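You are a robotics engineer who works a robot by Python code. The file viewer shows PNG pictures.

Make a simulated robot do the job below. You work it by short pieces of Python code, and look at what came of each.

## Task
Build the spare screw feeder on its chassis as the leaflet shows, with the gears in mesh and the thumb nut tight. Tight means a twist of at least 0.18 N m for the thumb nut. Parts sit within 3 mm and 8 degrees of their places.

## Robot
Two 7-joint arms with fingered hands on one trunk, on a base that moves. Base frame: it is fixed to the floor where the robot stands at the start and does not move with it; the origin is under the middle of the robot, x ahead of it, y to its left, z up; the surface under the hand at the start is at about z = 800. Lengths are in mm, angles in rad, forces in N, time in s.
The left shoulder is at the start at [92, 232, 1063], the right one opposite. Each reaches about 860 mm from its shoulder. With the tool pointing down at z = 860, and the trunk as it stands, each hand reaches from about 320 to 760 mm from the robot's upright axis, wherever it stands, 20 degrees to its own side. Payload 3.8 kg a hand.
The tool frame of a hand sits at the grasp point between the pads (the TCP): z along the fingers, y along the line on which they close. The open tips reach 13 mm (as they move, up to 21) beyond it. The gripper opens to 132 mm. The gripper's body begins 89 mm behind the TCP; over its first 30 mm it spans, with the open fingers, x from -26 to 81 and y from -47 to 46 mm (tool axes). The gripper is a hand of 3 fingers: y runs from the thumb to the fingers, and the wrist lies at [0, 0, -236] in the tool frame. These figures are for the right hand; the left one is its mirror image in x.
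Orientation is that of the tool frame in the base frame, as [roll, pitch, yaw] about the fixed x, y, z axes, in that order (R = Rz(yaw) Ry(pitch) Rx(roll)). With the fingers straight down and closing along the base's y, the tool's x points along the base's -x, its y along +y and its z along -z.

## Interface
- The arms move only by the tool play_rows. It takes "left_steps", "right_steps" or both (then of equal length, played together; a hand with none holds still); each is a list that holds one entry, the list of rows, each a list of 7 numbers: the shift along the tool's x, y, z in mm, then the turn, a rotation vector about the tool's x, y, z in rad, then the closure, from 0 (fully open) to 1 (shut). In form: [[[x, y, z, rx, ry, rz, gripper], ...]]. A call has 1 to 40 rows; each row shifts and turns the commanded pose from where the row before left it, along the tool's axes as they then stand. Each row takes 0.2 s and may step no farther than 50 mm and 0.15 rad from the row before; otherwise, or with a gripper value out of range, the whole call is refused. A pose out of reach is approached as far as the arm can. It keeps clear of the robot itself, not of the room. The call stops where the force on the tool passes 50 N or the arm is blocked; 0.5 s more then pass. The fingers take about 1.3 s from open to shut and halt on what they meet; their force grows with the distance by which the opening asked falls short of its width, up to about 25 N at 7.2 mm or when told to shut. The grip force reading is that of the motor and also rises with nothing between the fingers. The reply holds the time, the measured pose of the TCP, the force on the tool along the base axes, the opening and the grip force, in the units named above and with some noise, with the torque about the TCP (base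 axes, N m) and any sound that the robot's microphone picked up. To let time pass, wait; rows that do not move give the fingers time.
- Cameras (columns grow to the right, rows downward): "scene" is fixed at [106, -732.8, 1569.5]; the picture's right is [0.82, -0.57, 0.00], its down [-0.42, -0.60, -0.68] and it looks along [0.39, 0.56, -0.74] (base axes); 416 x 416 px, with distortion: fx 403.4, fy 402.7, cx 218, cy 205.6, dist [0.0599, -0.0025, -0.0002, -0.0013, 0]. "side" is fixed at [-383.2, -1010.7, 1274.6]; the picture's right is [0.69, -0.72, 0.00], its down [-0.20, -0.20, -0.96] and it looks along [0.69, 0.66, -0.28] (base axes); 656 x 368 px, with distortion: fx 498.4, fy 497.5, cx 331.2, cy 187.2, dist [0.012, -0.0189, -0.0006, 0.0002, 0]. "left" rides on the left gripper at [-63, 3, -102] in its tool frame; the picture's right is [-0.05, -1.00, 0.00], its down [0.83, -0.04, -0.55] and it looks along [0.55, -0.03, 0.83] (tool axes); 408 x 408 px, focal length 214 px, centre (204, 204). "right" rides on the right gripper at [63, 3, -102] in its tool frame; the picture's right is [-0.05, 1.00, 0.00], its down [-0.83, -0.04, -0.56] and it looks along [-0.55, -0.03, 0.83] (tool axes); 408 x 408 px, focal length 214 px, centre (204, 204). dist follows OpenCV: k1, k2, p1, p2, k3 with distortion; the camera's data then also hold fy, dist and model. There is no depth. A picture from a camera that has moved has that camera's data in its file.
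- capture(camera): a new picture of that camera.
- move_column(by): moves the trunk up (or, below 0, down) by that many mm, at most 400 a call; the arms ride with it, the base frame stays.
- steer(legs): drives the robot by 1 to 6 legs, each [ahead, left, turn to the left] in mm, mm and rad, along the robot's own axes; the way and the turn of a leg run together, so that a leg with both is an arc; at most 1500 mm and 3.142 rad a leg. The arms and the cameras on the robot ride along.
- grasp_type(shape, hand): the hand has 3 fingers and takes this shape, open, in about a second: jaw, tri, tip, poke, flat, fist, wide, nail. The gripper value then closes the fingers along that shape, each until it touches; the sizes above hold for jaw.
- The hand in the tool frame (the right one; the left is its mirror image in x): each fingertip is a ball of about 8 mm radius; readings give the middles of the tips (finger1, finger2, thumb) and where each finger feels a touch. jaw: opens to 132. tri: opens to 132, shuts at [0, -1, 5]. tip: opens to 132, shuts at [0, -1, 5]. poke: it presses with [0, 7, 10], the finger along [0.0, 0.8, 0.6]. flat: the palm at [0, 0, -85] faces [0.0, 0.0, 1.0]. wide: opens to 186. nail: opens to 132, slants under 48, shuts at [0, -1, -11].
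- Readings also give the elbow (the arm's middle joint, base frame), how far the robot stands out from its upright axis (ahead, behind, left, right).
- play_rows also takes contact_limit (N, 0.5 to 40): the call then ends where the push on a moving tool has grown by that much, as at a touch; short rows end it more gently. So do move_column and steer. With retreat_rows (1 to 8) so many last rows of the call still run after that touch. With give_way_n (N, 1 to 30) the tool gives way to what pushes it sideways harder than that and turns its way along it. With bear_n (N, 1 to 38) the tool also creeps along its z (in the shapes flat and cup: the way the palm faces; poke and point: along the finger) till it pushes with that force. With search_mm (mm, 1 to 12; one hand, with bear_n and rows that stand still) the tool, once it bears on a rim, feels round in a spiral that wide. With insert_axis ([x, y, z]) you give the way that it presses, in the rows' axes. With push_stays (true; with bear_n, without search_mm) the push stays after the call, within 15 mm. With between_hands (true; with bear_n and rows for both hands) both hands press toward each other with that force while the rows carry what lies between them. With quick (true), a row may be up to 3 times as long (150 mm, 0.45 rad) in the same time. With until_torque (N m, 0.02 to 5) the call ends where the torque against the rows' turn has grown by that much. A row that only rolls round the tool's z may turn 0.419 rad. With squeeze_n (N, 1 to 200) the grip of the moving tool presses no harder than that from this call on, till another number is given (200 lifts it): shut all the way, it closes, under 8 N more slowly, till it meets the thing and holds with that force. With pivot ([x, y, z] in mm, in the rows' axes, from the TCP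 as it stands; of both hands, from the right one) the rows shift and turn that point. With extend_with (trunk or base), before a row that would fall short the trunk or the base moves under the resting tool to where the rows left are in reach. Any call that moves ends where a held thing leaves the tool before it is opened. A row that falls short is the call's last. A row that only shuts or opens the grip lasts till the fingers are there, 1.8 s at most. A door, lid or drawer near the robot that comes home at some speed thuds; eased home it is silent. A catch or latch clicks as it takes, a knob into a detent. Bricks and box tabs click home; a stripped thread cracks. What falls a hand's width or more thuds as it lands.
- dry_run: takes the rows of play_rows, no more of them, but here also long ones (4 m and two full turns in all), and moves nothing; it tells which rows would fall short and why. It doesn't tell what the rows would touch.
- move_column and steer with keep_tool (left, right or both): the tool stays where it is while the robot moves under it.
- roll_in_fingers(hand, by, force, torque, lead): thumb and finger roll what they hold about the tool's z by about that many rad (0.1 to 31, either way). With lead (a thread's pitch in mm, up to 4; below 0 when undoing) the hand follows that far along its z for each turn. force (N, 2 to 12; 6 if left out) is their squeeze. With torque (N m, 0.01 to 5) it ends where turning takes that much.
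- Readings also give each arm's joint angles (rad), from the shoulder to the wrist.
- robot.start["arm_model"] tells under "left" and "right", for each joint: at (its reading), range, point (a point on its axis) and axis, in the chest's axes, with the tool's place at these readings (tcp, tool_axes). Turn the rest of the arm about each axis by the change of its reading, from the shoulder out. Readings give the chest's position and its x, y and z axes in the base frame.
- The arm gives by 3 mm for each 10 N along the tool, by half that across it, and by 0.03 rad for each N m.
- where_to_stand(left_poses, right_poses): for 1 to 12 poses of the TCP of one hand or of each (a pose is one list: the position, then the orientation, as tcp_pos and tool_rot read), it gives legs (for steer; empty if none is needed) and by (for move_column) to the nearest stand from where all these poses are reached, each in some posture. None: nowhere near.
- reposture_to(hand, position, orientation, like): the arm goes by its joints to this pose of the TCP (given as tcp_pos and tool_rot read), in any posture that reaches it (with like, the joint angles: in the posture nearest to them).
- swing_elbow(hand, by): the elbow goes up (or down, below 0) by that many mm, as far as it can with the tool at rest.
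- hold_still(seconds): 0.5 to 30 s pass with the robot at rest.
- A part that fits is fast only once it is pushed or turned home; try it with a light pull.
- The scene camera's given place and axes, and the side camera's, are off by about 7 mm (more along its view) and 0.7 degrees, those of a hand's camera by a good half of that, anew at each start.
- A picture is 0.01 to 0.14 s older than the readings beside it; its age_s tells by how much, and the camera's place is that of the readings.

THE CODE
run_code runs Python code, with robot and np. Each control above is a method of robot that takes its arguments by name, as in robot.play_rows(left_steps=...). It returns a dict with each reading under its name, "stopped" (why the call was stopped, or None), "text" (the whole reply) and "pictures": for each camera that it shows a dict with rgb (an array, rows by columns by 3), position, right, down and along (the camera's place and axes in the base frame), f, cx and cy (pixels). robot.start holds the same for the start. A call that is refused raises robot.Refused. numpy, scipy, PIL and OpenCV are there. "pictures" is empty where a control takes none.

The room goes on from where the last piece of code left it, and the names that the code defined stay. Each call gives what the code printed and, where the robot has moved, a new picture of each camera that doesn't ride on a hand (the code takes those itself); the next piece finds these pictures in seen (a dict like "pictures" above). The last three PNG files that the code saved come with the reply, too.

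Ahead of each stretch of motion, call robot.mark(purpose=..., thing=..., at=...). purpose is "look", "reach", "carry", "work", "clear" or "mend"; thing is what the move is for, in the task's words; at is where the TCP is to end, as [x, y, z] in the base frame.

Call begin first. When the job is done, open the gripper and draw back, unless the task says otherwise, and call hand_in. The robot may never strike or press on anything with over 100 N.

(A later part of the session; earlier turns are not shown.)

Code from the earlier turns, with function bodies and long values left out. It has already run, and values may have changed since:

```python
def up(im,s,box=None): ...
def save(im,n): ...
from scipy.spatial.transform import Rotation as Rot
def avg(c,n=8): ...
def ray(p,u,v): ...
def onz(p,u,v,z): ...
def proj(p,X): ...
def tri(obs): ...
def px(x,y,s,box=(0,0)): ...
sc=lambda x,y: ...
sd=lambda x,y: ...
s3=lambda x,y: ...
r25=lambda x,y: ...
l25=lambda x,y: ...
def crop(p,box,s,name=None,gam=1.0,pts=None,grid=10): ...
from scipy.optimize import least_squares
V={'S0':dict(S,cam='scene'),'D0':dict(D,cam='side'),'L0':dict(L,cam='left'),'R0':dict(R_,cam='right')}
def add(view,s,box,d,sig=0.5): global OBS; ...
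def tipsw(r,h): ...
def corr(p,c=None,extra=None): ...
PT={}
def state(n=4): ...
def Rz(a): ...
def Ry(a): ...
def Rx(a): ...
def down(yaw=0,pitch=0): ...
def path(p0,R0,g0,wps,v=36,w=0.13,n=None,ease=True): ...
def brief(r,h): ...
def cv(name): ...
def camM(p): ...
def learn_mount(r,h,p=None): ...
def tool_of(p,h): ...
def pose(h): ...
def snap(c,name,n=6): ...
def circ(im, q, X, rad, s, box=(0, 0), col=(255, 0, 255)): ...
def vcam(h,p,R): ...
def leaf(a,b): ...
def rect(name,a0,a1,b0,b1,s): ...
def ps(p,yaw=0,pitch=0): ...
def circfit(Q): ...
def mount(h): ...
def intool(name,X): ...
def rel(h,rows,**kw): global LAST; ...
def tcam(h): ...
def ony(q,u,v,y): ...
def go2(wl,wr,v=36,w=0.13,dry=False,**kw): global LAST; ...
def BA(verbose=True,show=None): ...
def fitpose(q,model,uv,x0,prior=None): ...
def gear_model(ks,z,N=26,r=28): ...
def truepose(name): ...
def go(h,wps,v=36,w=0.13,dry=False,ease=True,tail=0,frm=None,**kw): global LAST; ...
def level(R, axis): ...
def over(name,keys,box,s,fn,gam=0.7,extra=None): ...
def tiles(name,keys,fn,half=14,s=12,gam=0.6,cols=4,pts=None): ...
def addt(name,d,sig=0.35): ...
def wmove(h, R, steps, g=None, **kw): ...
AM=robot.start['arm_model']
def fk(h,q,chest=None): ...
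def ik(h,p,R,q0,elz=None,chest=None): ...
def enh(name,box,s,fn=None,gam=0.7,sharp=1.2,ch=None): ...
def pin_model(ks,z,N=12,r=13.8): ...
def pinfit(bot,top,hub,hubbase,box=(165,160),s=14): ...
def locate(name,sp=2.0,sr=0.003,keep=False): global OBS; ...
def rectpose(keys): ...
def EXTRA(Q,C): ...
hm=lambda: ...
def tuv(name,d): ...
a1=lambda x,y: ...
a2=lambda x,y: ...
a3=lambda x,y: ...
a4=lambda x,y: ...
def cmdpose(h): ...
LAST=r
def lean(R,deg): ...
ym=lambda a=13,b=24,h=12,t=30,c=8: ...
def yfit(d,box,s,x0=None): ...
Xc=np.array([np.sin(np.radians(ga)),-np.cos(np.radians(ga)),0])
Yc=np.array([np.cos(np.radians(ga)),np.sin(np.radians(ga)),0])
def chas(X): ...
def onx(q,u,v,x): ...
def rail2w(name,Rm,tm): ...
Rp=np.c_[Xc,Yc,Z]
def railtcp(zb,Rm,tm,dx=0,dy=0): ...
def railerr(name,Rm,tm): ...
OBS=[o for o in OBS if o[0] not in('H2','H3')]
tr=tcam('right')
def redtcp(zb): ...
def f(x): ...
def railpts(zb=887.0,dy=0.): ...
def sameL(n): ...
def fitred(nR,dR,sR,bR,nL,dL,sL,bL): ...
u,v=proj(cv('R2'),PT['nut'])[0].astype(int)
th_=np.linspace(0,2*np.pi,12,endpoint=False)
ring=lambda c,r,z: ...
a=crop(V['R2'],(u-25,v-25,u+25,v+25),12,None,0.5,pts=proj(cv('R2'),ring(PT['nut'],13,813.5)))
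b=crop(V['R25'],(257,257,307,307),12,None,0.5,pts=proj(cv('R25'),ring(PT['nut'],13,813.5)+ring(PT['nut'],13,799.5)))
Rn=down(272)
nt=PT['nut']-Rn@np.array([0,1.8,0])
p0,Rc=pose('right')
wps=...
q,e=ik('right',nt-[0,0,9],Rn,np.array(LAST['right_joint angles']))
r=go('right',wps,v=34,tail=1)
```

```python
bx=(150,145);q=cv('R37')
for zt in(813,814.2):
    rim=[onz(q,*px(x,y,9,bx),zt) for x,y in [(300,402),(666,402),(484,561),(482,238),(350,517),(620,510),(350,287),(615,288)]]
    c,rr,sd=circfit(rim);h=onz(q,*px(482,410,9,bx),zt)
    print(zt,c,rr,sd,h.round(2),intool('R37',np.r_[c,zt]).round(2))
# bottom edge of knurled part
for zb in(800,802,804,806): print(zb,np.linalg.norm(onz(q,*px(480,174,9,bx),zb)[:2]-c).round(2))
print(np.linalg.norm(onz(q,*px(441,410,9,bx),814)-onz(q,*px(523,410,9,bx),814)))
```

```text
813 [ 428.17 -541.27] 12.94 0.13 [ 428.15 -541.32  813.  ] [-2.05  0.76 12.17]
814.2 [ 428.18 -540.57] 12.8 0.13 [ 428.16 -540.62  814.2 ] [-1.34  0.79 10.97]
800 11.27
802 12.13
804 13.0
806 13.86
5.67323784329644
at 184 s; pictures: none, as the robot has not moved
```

```python
robot.mark(purpose='reach',thing='thumb nut',at=[426.4,-540.5,815])
g=0.72
r=rel('right',[[-1.3,-0.9,4,0,0,0,g],[0,0,3.5,0,0,0,g],[0,0,2.4,0,0,0,g]],contact_limit=3)
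r=rel('right',[[0,0,0,0,0,0,1]],squeeze_n=10)
print(r['right_fingertips'])
snap('right','R38',10)
tc=r.get('right_touch') or []
if len(tc)==3 and all(abs(a[2]-b[2])<2 for a,b in zip(tc,r['right_fingertips'])):
    robot.mark(purpose='carry',thing='thumb nut',at=[426.4,-540.5,830])
    r=rel('right',[[0,0,-3,0,0,0,1],[0,0,-5,0,0,0,1],[0,0,-7,0,0,0,1]])
snap('right','R39',10);print(V['R38']['tcp'],V['R39']['tcp'])
save(np.vstack([enh('R38',(160,160,250,222),9,None,gam=0.6,sharp=0.8),enh('R39',(160,160,250,222),9,None,gam=0.6,sharp=0.8)]),'a.png')
snap('side','D6',10);enh('D6',(415,240,475,295),14,'b.png',sharp=0.8)
```

```text
t 184.9 stopped: None | right [426.6, -542.5, 814.9] [3.139, -0.001, 1.609] F [0.0, -0.1, 0.3] T [-0.02, 0.03, 0.0] w 37.6 gf 0.0 j [1.763, 1.902, -1.353, 2.351, -1.454, 1.299, -2.313]
    right joints allow a turn about the tool's z of: [5.236, -0.698]
t 186.2 stopped: None | right [426.6, -542.5, 815.1] [3.139, -0.001, 1.609] F [-0.2, -0.7, 0.2] T [-0.01, -0.01, -0.03] w 18.8 gf 7.0 j [1.763, 1.902, -1.353, 2.351, -1.454, 1.299, -2.313]
    right_mean force: [-0.01, 0.05, 0.3]
    right_touch: [[7.7, 12.0, 5.5], [-8.0, 11.6, 5.0], [0.3, -10.0, 3.9]]
    right joints allow a turn about the tool's z of: [5.236, -0.698]
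[[11.7, 18.0, 5.9], [-12.3, 18.4, 4.9], [0.5, -18.0, 4.1]]
t 187.3 stopped: None | right [426.1, -542.7, 829.2] [3.139, -0.001, 1.609] F [0.1, -0.3, -0.6] T [0.01, -0.01, -0.02] w 18.4 gf 9.4 j [1.784, 1.916, -1.325, 2.349, -1.415, 1.333, -2.323]
    right_touch: [[7.4, 13.7, 4.9], [-7.5, 12.1, 5.6], [-0.8, -10.0, 3.7]]
    right joints allow a turn about the tool's z of: [5.236, -0.698]
[ 427.41625297 -541.0841655   816.28613724] [ 426.47797605 -541.52336732  829.249605  ]
at 187 s; pictures: scene, side, a.png, b.png
```

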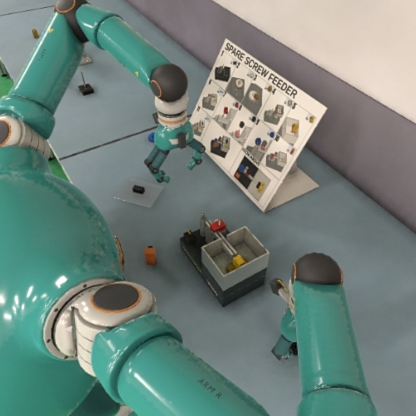

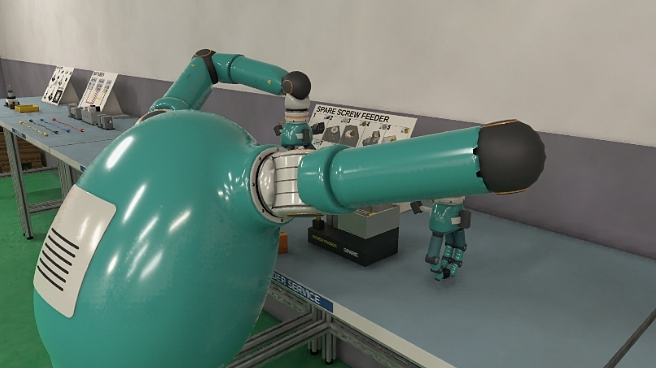

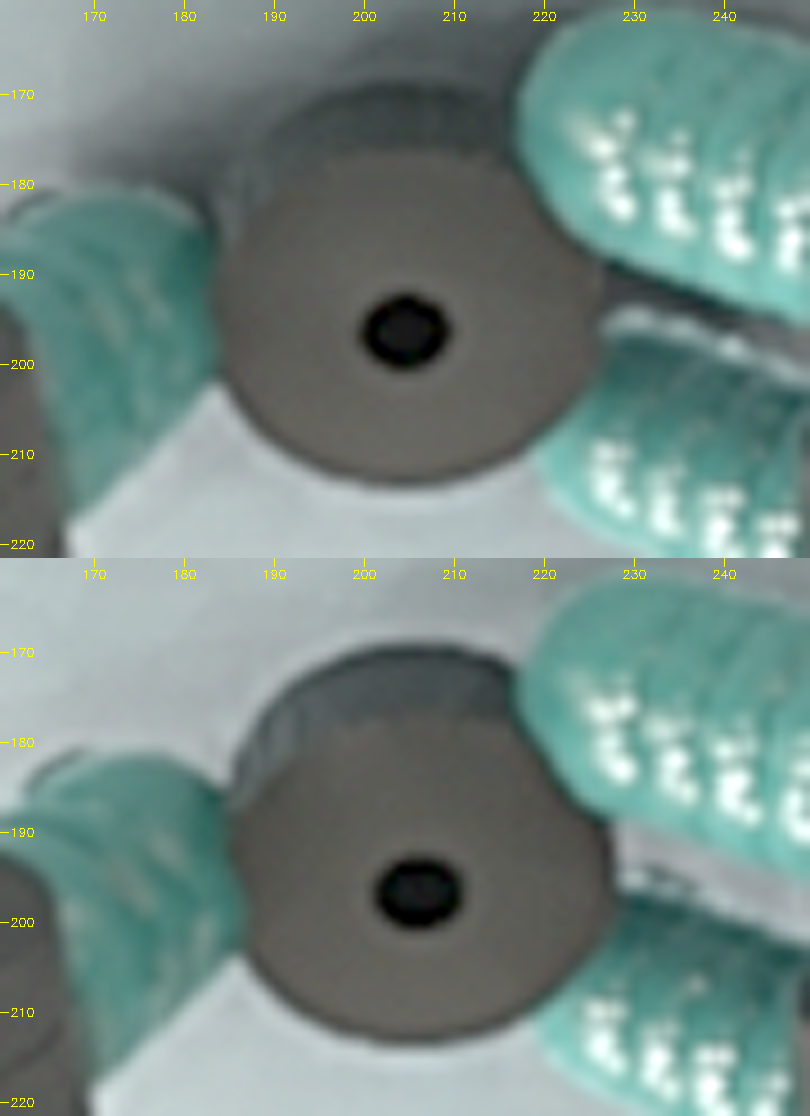

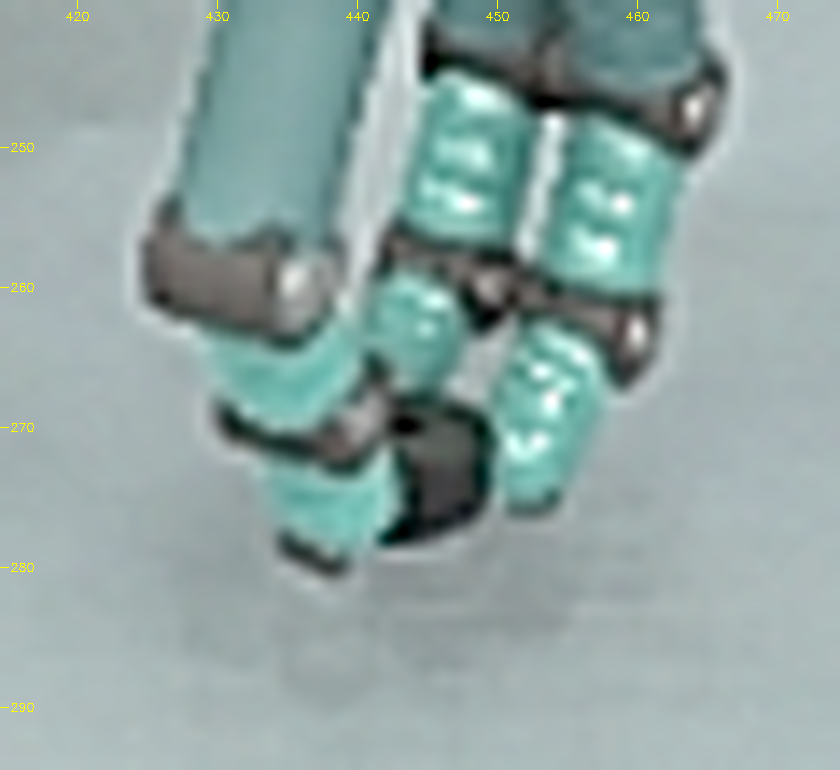

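```python
bx=(160,160)
def nutc(name,pts,hole,s,bx,r=12.85):
    uv=[px(x,y,s,bx) for x,y in pts]
    def f(x): return [np.linalg.norm(onz(tr,u,v,x[2])[:2]-x[:2])-r for u,v in uv]+list((onz(tr,*px(*hole,s,bx),x[2])[:2]-x[:2])*2)
    s_=least_squares(f,[0,2,1.]);print(name,s_.x.round(2),s_.fun.round(2));return s_.x
nutc('R38',[(405,489),(405,147),(262,438),(530,453),(604,320),(290,180)],(405,332),9,bx)
nc=nutc('R39',[(418,1046-558),(418,706-558),(275,996-558),(540,1012-558),(618,880-558),(300,738-558)],(418,893-558),9,bx)
nc[2]=1.2;nc[:2]=onz(tr,*px(418,335,9,bx),1.2)[:2];print(nc)
RT=down(275);pT=np.r_[PT['stud'][:2],941]-RT@nc;print(pT)
p0,Rc=pose('right')
wps=[(p0+[1,8,55],down(272),1),(np.array([433,-440,955.]),down(273),1),(np.array([443,-295,966.]),down(275),1),(pT,RT,1)]
robot.mark(purpose='carry',thing='thumb nut',at=pT.tolist())
r=go('right',wps,v=34,tail=1)
snap('right','R40',10);snap('left','L49',10);print(V['R40']['tcp']);sameL('L49')
enh('R40',(130,90,280,240),7,'a.png',gam=0.6,sharp=0.8)
tiles('R40',['post','spin','blk2','blk3','cF','cH','H2','H3'],'b.png',half=10,s=14,gam=0.6)
enh('L49',(165,310,235,375),16,'c.png',sharp=0.6)
```

```text
R38 [0.3  1.67 0.98] [-0.13  0.22 -0.13  0.02 -0.07  0.09 -0.25 -0.01]
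R39 [0.11 2.49 1.04] [-0.31  0.26 -0.22 -0.08  0.01  0.3  -0.51 -0.01]
[-0.24052291  2.48609663  1.2       ]
[ 445.68646342 -262.65721606  942.2       ]
t 190.3 stopped: None | right [446.2, -262.8, 943.1] [-3.141, 0.001, 1.657] F [0.4, 0.6, 0.1] T [0.03, -0.01, 0.01] w 18.7 gf 9.6 j [2.264, 1.0, -1.237, 2.096, -1.206, 1.62, -1.606]
    right_touch: [[7.8, 12.6, 5.8], [-8.2, 11.8, 4.8], [-0.1, -10.0, 4.2]]
    right joints allow a turn about the tool's z of: [4.887, -1.396]
[ 445.01474631 -261.56300613  942.41471648]
at 190 s; pictures: scene, side, a.png, b.png, c.png
```

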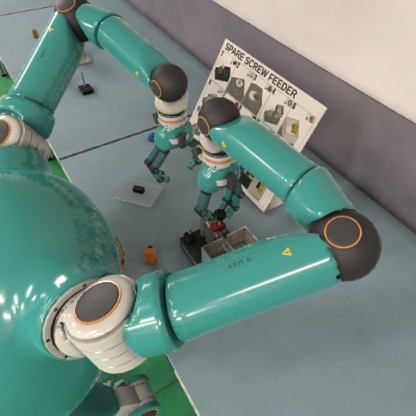

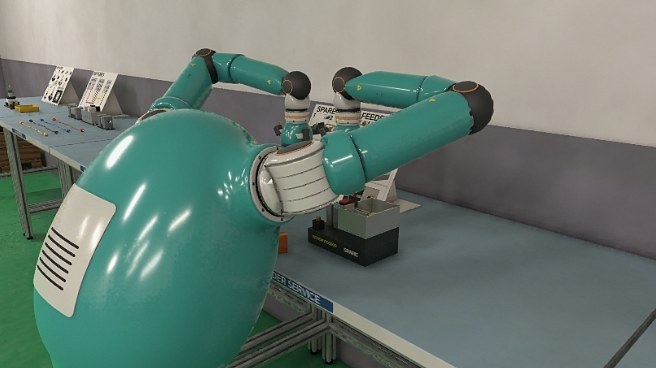

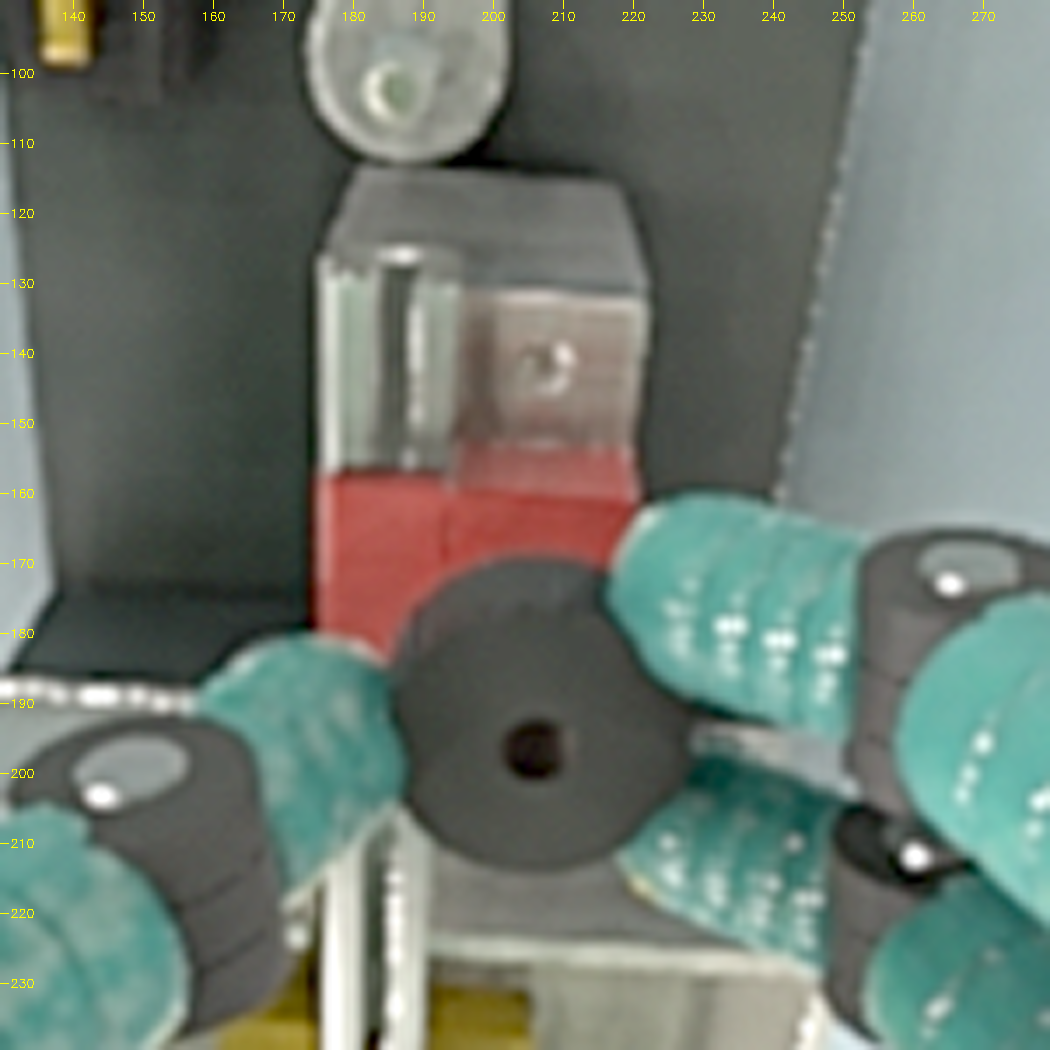

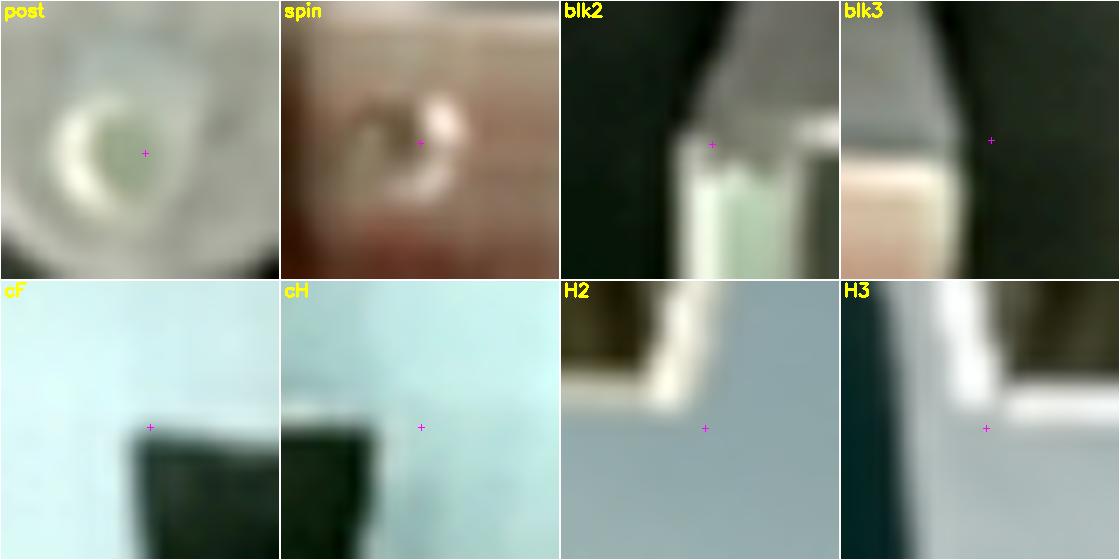

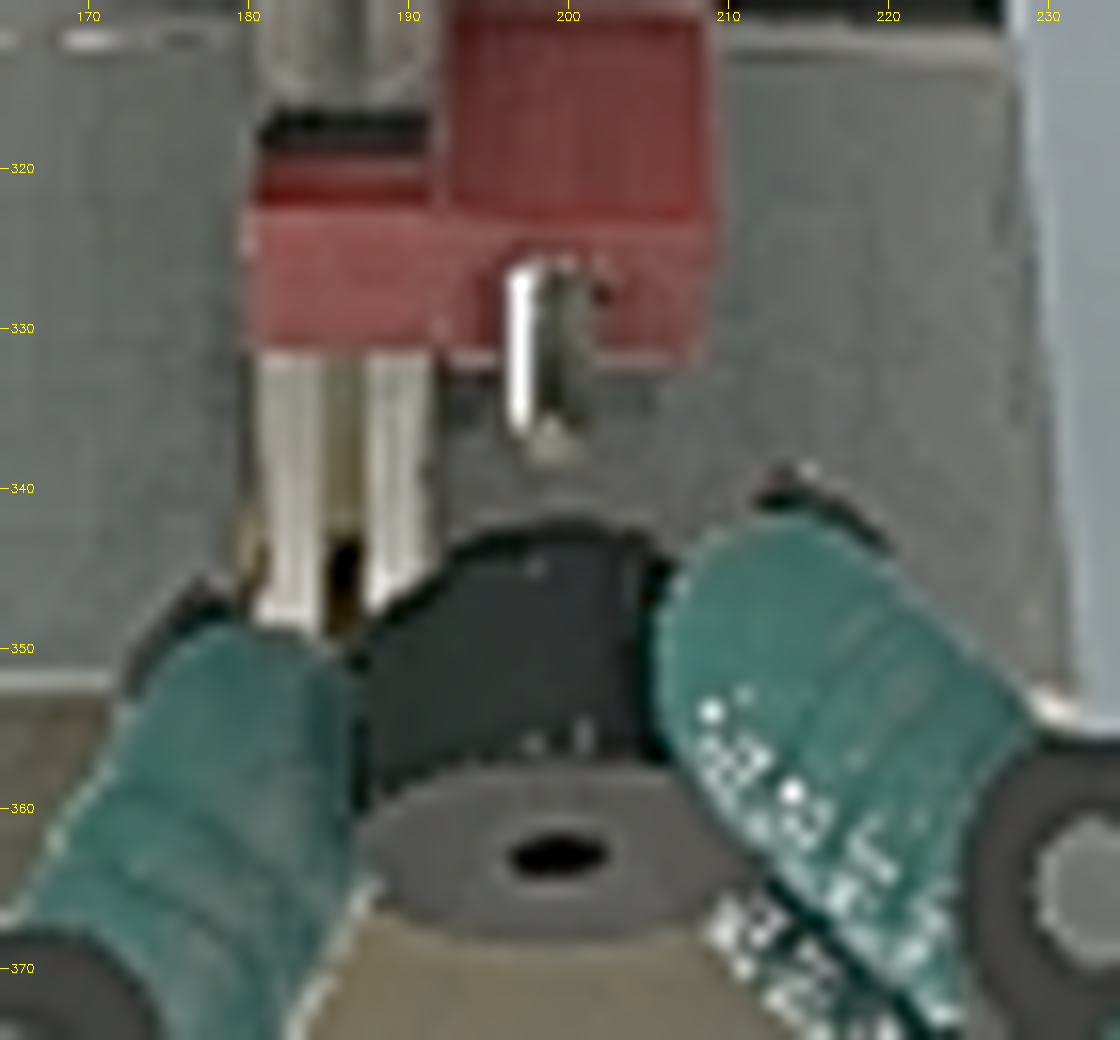

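```python
addt('R40',{'post':(116,156),'spin':(398,146),'blk2':(680,135),'blk3':(963,135),'cF':(132,430),'cH':(378,421),'H2':(688,416),'H3':(955,410)})
locate('R40');tp,tR=truepose('R40')
h=px(537,750,7,(130,90));nc[:2]=onz(tr,*h,1.2)[:2];print(nc)
w=tp+tR@nc;print('from right',(Rp.T@(w-PT['stud'])).round(2))
X,res=tri([(cv('R40'),*h),(cv('L49'),*px(558,857,16,(165,310)))]);print('tri',(Rp.T@(X-PT['stud'])).round(2),res)
print(proj(cv('L49'),[PT['stud'],PT['stud']+[0,0,22],PT['stud']-[0,0,10]]).round(2),px(558,857,16,(165,310)),px(548,448,16,(165,310)))
print(np.degrees(Rot.from_matrix(down(275).T@tR).as_rotvec()).round(2))
```

```text
R40 offs [-0.03  0.09  0.01] [1.41 0.16 1.09] {'post': [-0.2, -0.4], 'spin': [-0.5, -0.5], 'blk2': [0.4, 0.4], 'blk3': [-0.2, 0.1], 'cF': [-0.2, -0.1], 'cH': [0.9, 0.5], 'H2': [-0.5, -0.1], 'H3': [1.0, 0.4]}
[-0.20706626  2.65386307  1.2       ]
from right [-1.34  0.83 22.81]
tri [-1.78  0.82 23.51] [array([0.1, 0. ]), array([-0., -0.])]
[[198.79 337.35]
 [198.45 362.01]
 [198.93 327.43]] (199.40625, 363.09375) (198.78125, 337.53125)
[ 0.13 -0.03  0.07]
at 190 s; pictures: none, as the robot has not moved
```

```python
c=1.45*Xc-0.85*Yc
robot.mark(purpose='carry',thing='thumb nut',at=(tp+c-[0,0,14]).tolist())
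r=wmove('right',tR,[c+[0,0,-4],[0,0,-3]]+[[0,0,-1.5]]*8,contact_limit=2.5)
snap('right','R41',10);snap('left','L50',10);print(V['R41']['tcp']);sameL('L50')
enh('R41',(130,90,280,240),7,'a.png',gam=0.6,sharp=0.8)
tiles('R41',['post','spin','blk2','blk3','cF','cH','H2','H3'],'b.png',half=10,s=14,gam=0.6)
enh('L50',(165,310,235,375),16,'c.png',sharp=0.6)
```

```text
t 192.6 stopped: stopped in row 9 (right hand): the force on the tool changed by as much as was asked; the commanded pose now lies on the row's line, as far along as the tool got | right [443.9, -263.9, 927.5] [-3.141, 0.001, 1.657] F [-0.2, -1.4, 2.1] T [0.02, -0.04, 0.03] w 18.3 gf 10.1 j [2.234, 1.002, -1.248, 2.119, -1.239, 1.6, -1.595]
    right_touch: [[7.9, 12.8, 5.0], [-7.7, 12.2, 5.8], [-0.3, -10.2, 3.8]]
    right joints allow a turn about the tool's z of: [4.887, -1.396]
    stopped in row 9 (right hand): the force on the tool changed by as much as was asked; the commanded pose now lies on the row's line, as far along as the tool got
[ 445.08063022 -263.43289235  928.03996969]
at 193 s; pictures: scene, side, a.png, b.png, c.png
```

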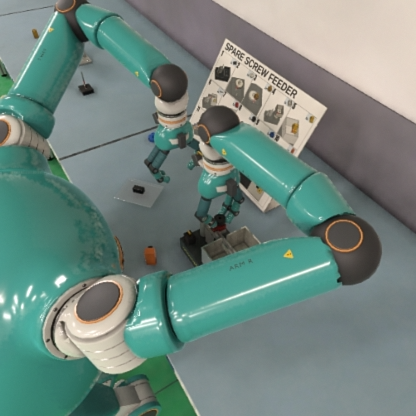

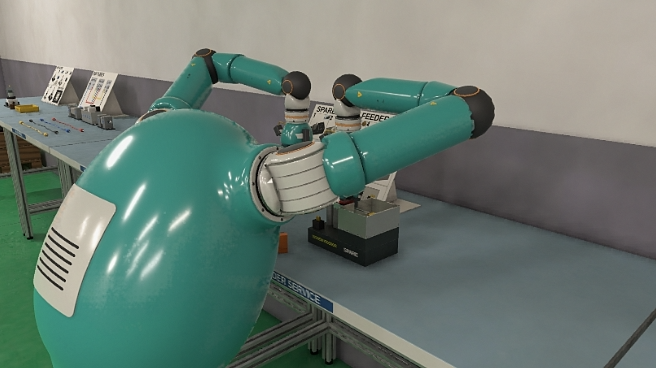

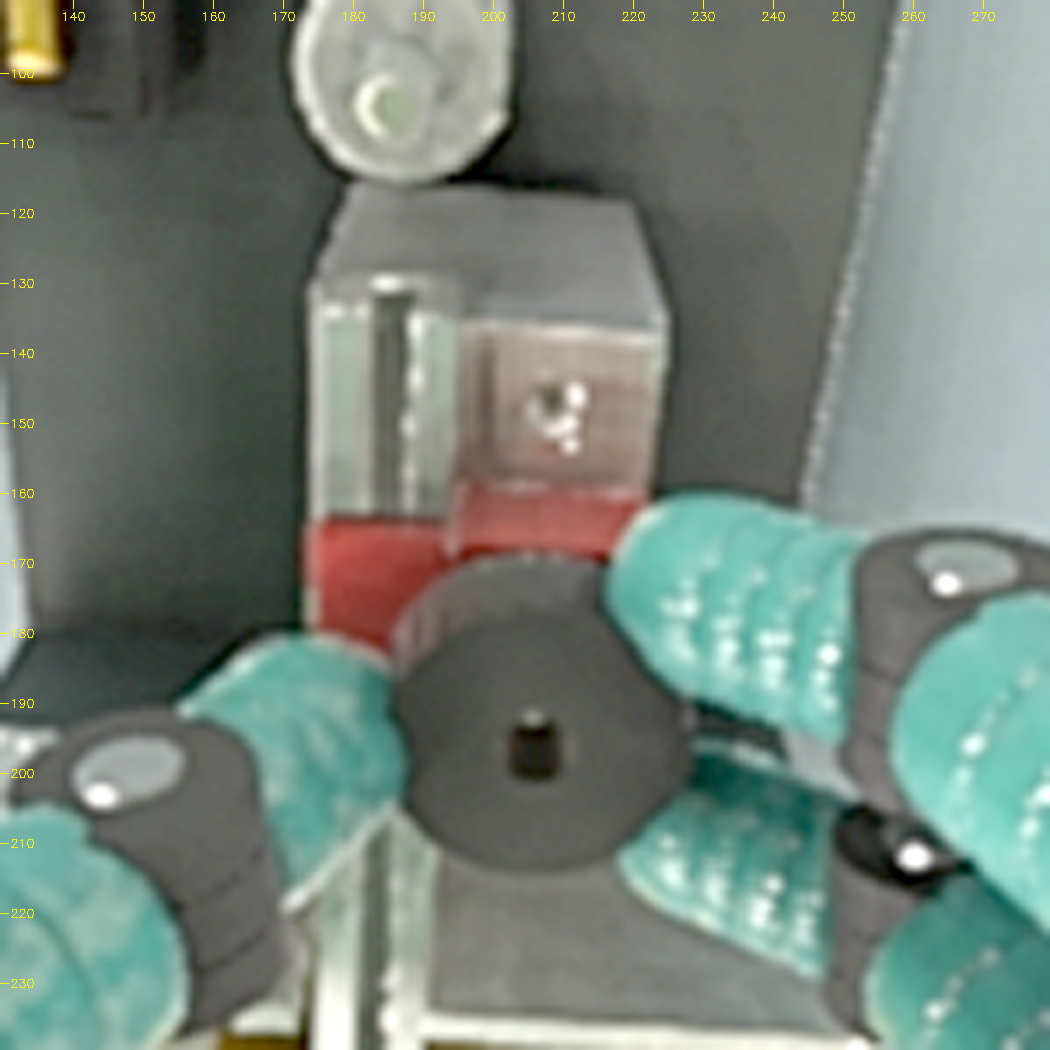

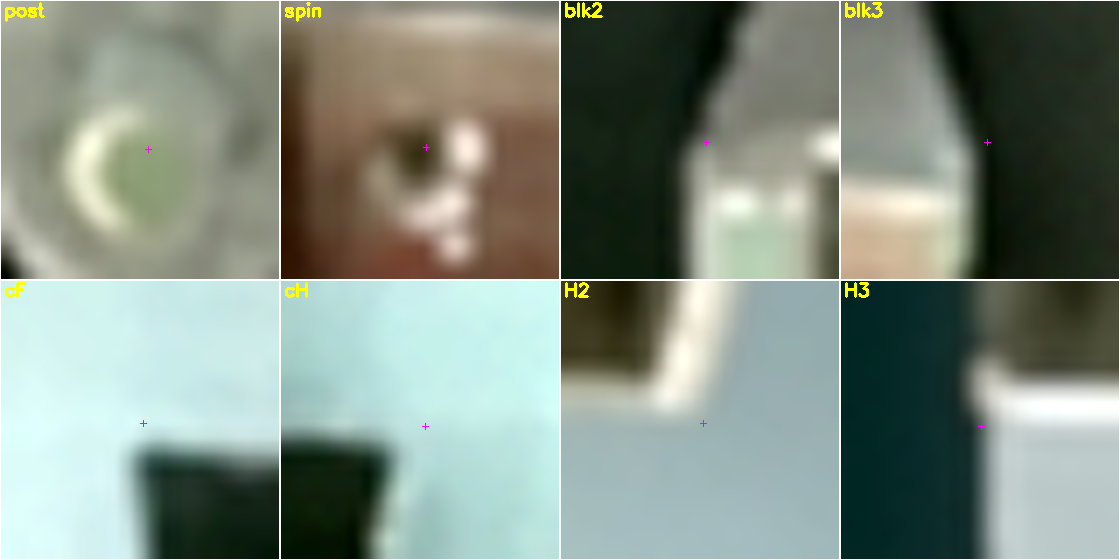

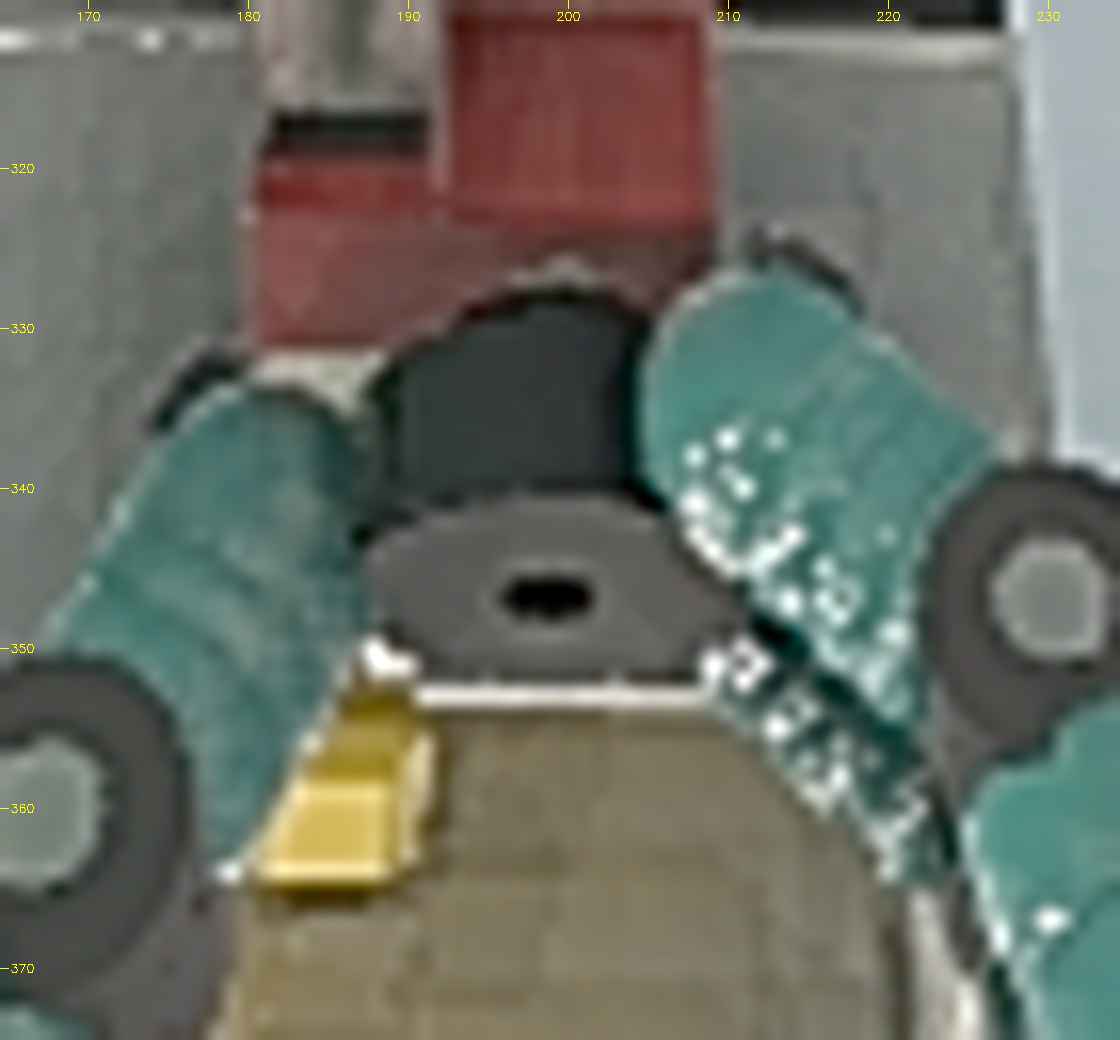

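```python
for n in(11,13):
    print(robot.dry_run(right_steps=[[[0,0,0,0,0,0.36,1]]*n])['text'])
print(robot.dry_run(right_steps=[[[0,0,0,0,0,-0.3,1]]*4])['text'])
addt('R41',{'post':(134,172),'spin':(420,162),'blk2':(686,148),'blk3':(976,150),'cF':(132,446),'cH':(396,444),'H2':(695,418)})
locate('R41');tp,tR=truepose('R41')
h=px(535,750,7,(130,90));nc[:2]=onz(tr,*h,1.2)[:2];print(nc)
X,res=tri([(cv('R41'),*h),(cv('L50'),*px(547,597,16,(165,310)))]);print('tri',(Rp.T@(X-PT['stud'])).round(2),res,tR.T@(X-tp))
```

```text
every row is in reach
right fingertips at the last pose, as now bent (base frame): [[425.0, -261.0, 923.0], [441.0, -243.0, 923.0], [457.0, -274.0, 924.0]]
every row is in reach
right fingertips at the last pose, as now bent (base frame): [[431.0, -248.0, 923.0], [455.0, -245.0, 923.0], [447.0, -279.0, 924.0]]
every row is in reach
right fingertips at the last pose, as now bent (base frame): [[438.0, -244.0, 923.0], [462.0, -251.0, 923.0], [441.0, -279.0, 924.0]]
R41 offs [0.04 0.11 0.17] [0.49 0.81 0.79] {'post': [-0.0, -0.2], 'spin': [-0.6, -0.3], 'blk2': [0.6, 0.6], 'blk3': [-0.4, 0.3], 'cF': [0.1, -0.1], 'cH': [0.4, -0.1], 'H2': [0.0, -0.0]}
[-0.19705328  2.48831478  1.2       ]
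tri [-0.74 -0.08  9.22] [array([0.2, 0. ]), array([-0.1, -0. ])] [0.46555373 2.61988755 0.1174572 ]
at 193 s; pictures: scene, side
```

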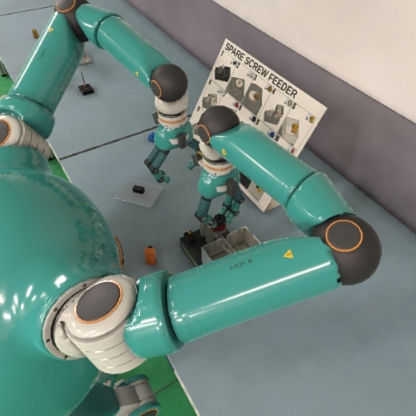

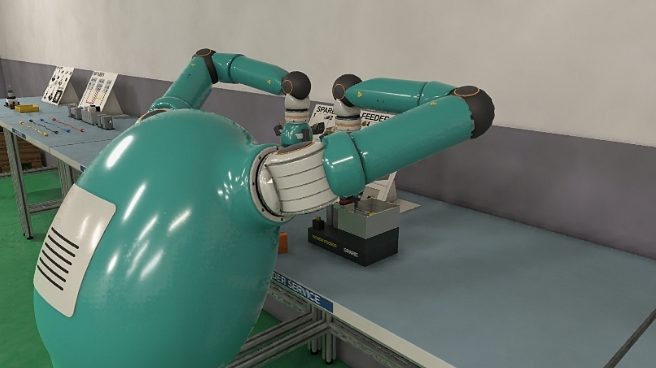

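```python
robot.mark(purpose='work',thing='thumb nut',at=[448,-263,926])
PV=[0.0,2.55,0]
rows=[[0,0,0,0,0,a,1] for a in [0.15,0.27]+[0.34]*10+[0.3,0.16]]
try:
    r=rel('right',rows,pivot=PV,bear_n=2.5,until_torque=0.15,squeeze_n=13)
except robot.Refused as e:
    print('refused',e)
print(r['right_fingertips'])
snap('right','R42',10);snap('left','L51',10);print(V['R42']['tcp']);sameL('L51')
crop(V['R42'],(0,0,408,408),2.5,'a.png',0.7,grid=50)
enh('L51',(165,300,235,365),16,'c.png',sharp=0.6)
```

```text
t 195.9 stopped: None | right [449.0, -265.0, 926.6] [-3.136, 0.004, -2.627] F [0.4, 0.9, 2.9] T [0.0, 0.01, 0.02] w 17.9 gf 13.0 j [2.515, 1.04, -1.599, 2.117, -1.138, 1.372, 2.587]
    right_touch: [[8.0, 12.6, 3.4], [-8.5, 12.3, 4.8], [0.0, -9.5, 3.3]]
    right joints allow a turn about the tool's z of: [0.524, -5.76]
[[12.1, 17.0, 3.4], [-12.5, 17.0, 5.2], [-0.3, -16.1, 4.3]]
[ 450.35927274 -265.5703338   927.55532416]
at 196 s; pictures: scene, side, a.png, c.png
```

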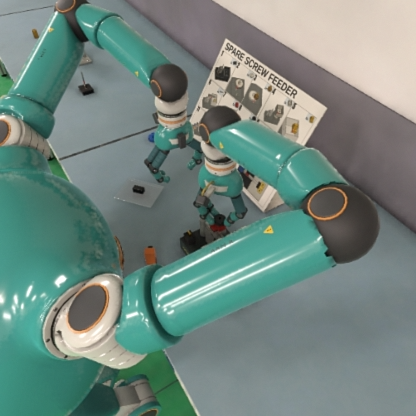

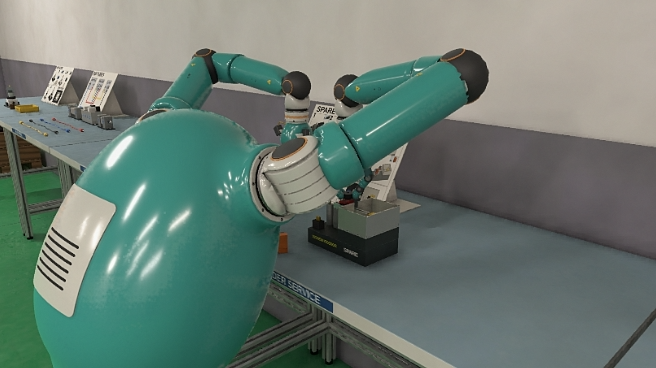

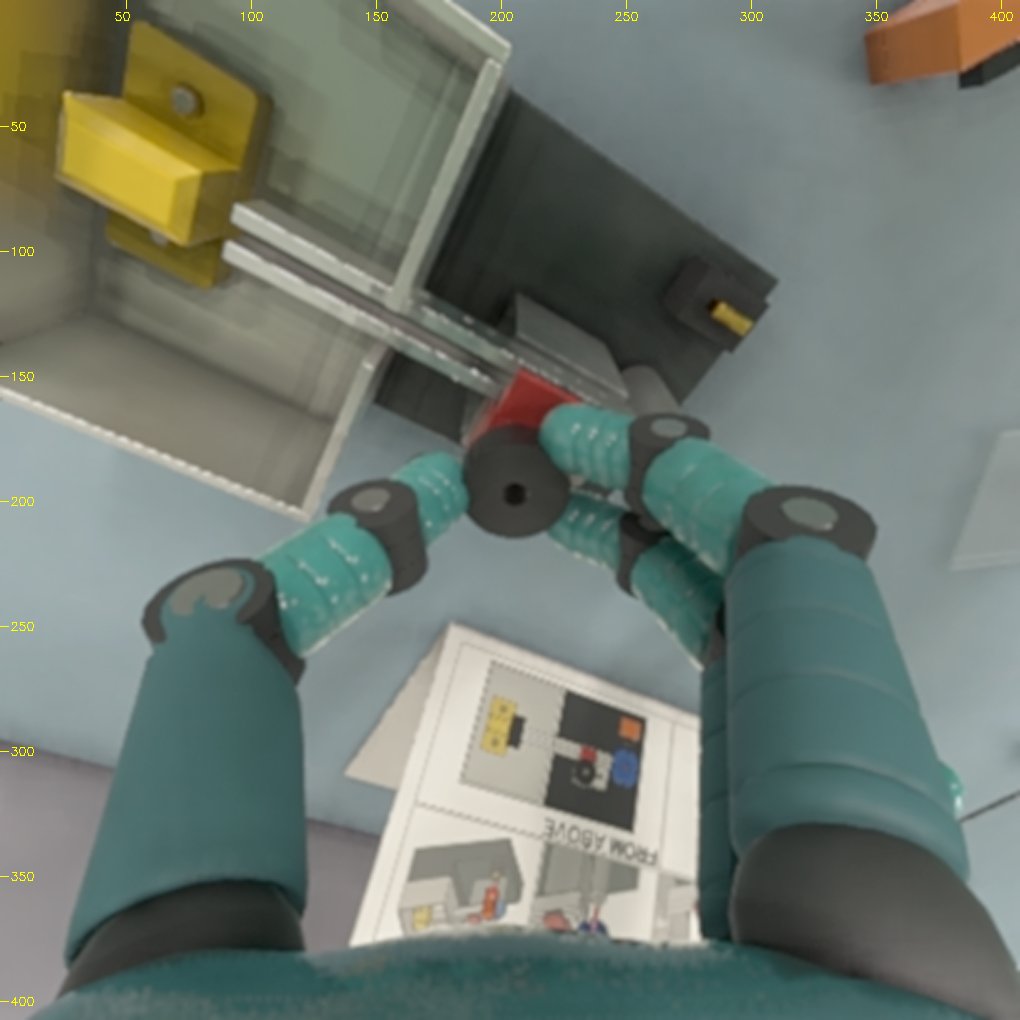

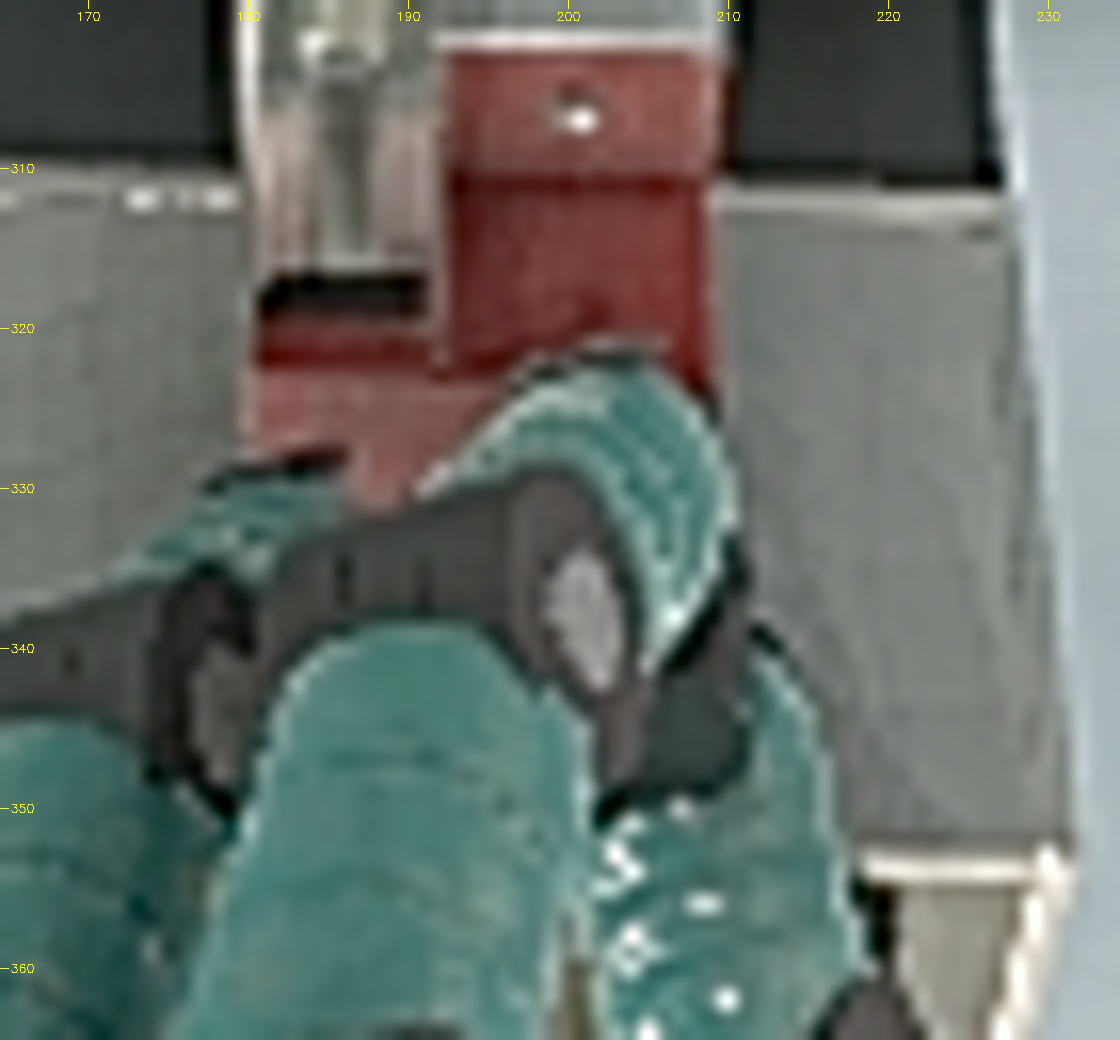

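```python
th_=np.linspace(0,2*np.pi,36,endpoint=False)
st=PT['stud']
a=crop(V['L50'],(180,320,220,360),14,None,0.6,pts=proj(cv('L50'),ring(st,12.85,928.2)))
b=crop(V['L51'],(180,320,220,360),14,None,0.6,pts=proj(cv('L51'),ring(st,12.85,928.2)))
save(np.hstack([a,b]),'a.png')
a=enh('R41',(180,165,232,218),10,None,gam=0.6);b=enh('R42',(180,165,232,218),10,None,gam=0.6);save(np.hstack([a,b]),'b.png')
snap('side','D7',10);snap('scene','S3',10)
zs=[pose('right')[0] for i in range(5)];print(np.round(zs,2))
```

```text
[[ 450.36 -265.57  927.56]
 [ 450.36 -265.57  927.56]
 [ 450.36 -265.57  927.56]
 [ 450.36 -265.57  927.56]
 [ 450.36 -265.57  927.56]]
at 196 s; pictures: a.png, b.png
```

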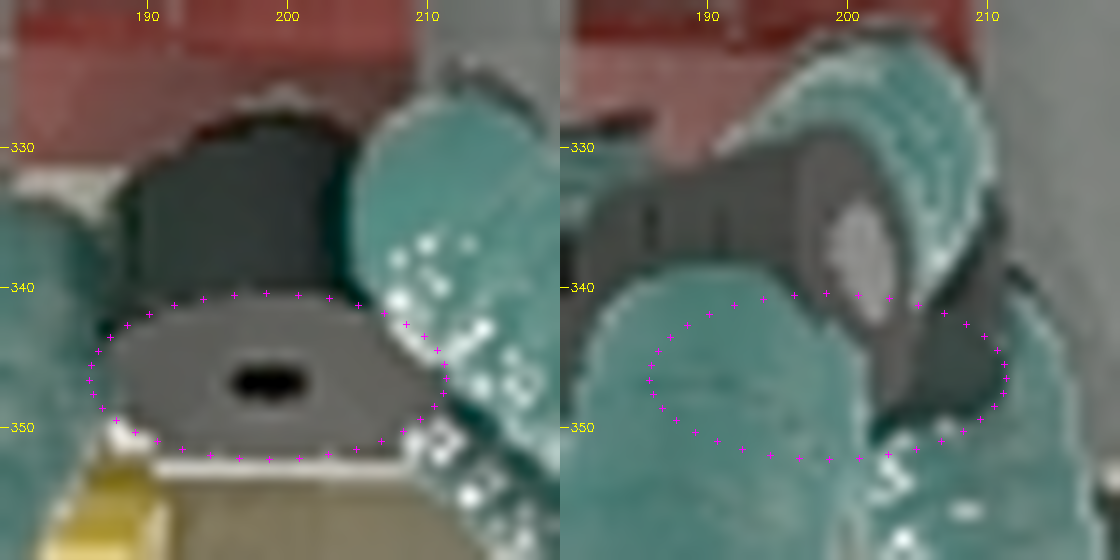

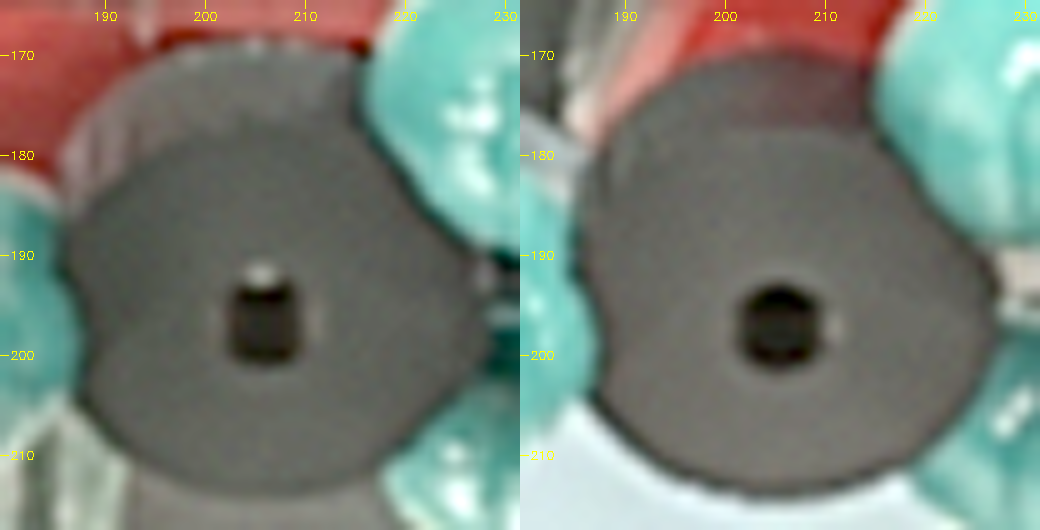

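```python
print(cmdpose('right')[0],pose('right')[0])
def back(tot,g=0.80):
    n=int(np.ceil((tot-0.45)/0.41));a=(tot-0.45)/n
    r=rel('right',[[0,0,0,0,0,0,g],[0,0,0,0,0,-0.25,g]]+[[0,0,0,0,0,-a,g]]*n+[[0,0,0,0,0,-0.2,g]],pivot=PV)
    return r
print(robot.dry_run(right_steps=[[[0,0,0,0,0,-0.4,0.8]]*13+[[0,0,0,0,0,-0.1,0.8]]])['text'])
```

```text
[ 448.70057615 -265.63383004  926.99762253] [ 450.35927274 -265.5703338   927.55532416]
every row is in reach
right fingertips at the last pose, as now bent (base frame): [[446.0, -245.0, 923.0], [468.0, -256.0, 922.0], [442.0, -280.0, 923.0]]
at 196 s; pictures: scene, side
```

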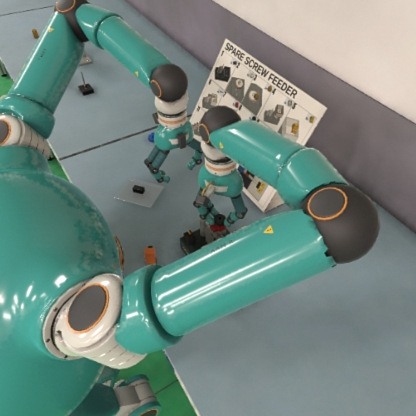

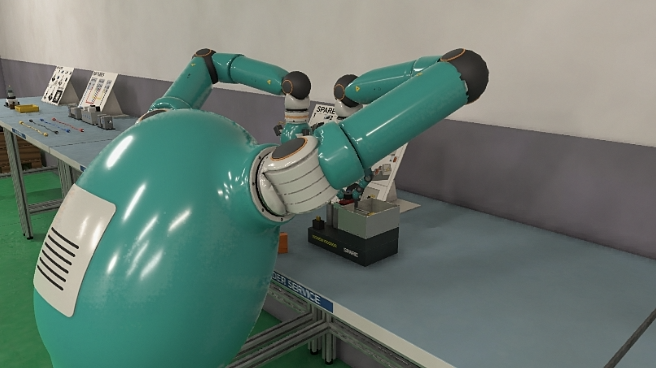

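```python
robot.mark(purpose='work',thing='thumb nut',at=[447,-265,927])
r=back(5.3)
print(r['right_fingertips'])
snap('right','R43',10);snap('left','L52',10);print(V['R43']['tcp']);sameL('L52')
enh('R43',(150,145,260,230),9,'a.png',gam=0.6,sharp=0.8)
crop(V['L52'],(175,310,225,360),16,'c.png',0.6,pts=proj(cv('L52'),ring(st,12.85,928.2)))
```

```text
t 200.0 stopped: None | right [446.3, -265.7, 926.6] [3.136, 0.004, 2.679] F [0.2, -0.2, -0.8] T [-0.02, -0.01, 0.0] w 24.9 gf 0.1 j [2.058, 0.944, -1.042, 2.117, -1.314, 1.754, -2.578]
    right joints allow a turn about the tool's z of: [5.76, -0.349]
[[11.6, 20.9, 5.7], [-12.8, 21.5, 4.7], [-0.1, -22.0, 4.8]]
[ 447.11807476 -264.25624869  926.4053758 ]
at 200 s; pictures: scene, side, a.png, c.png
```

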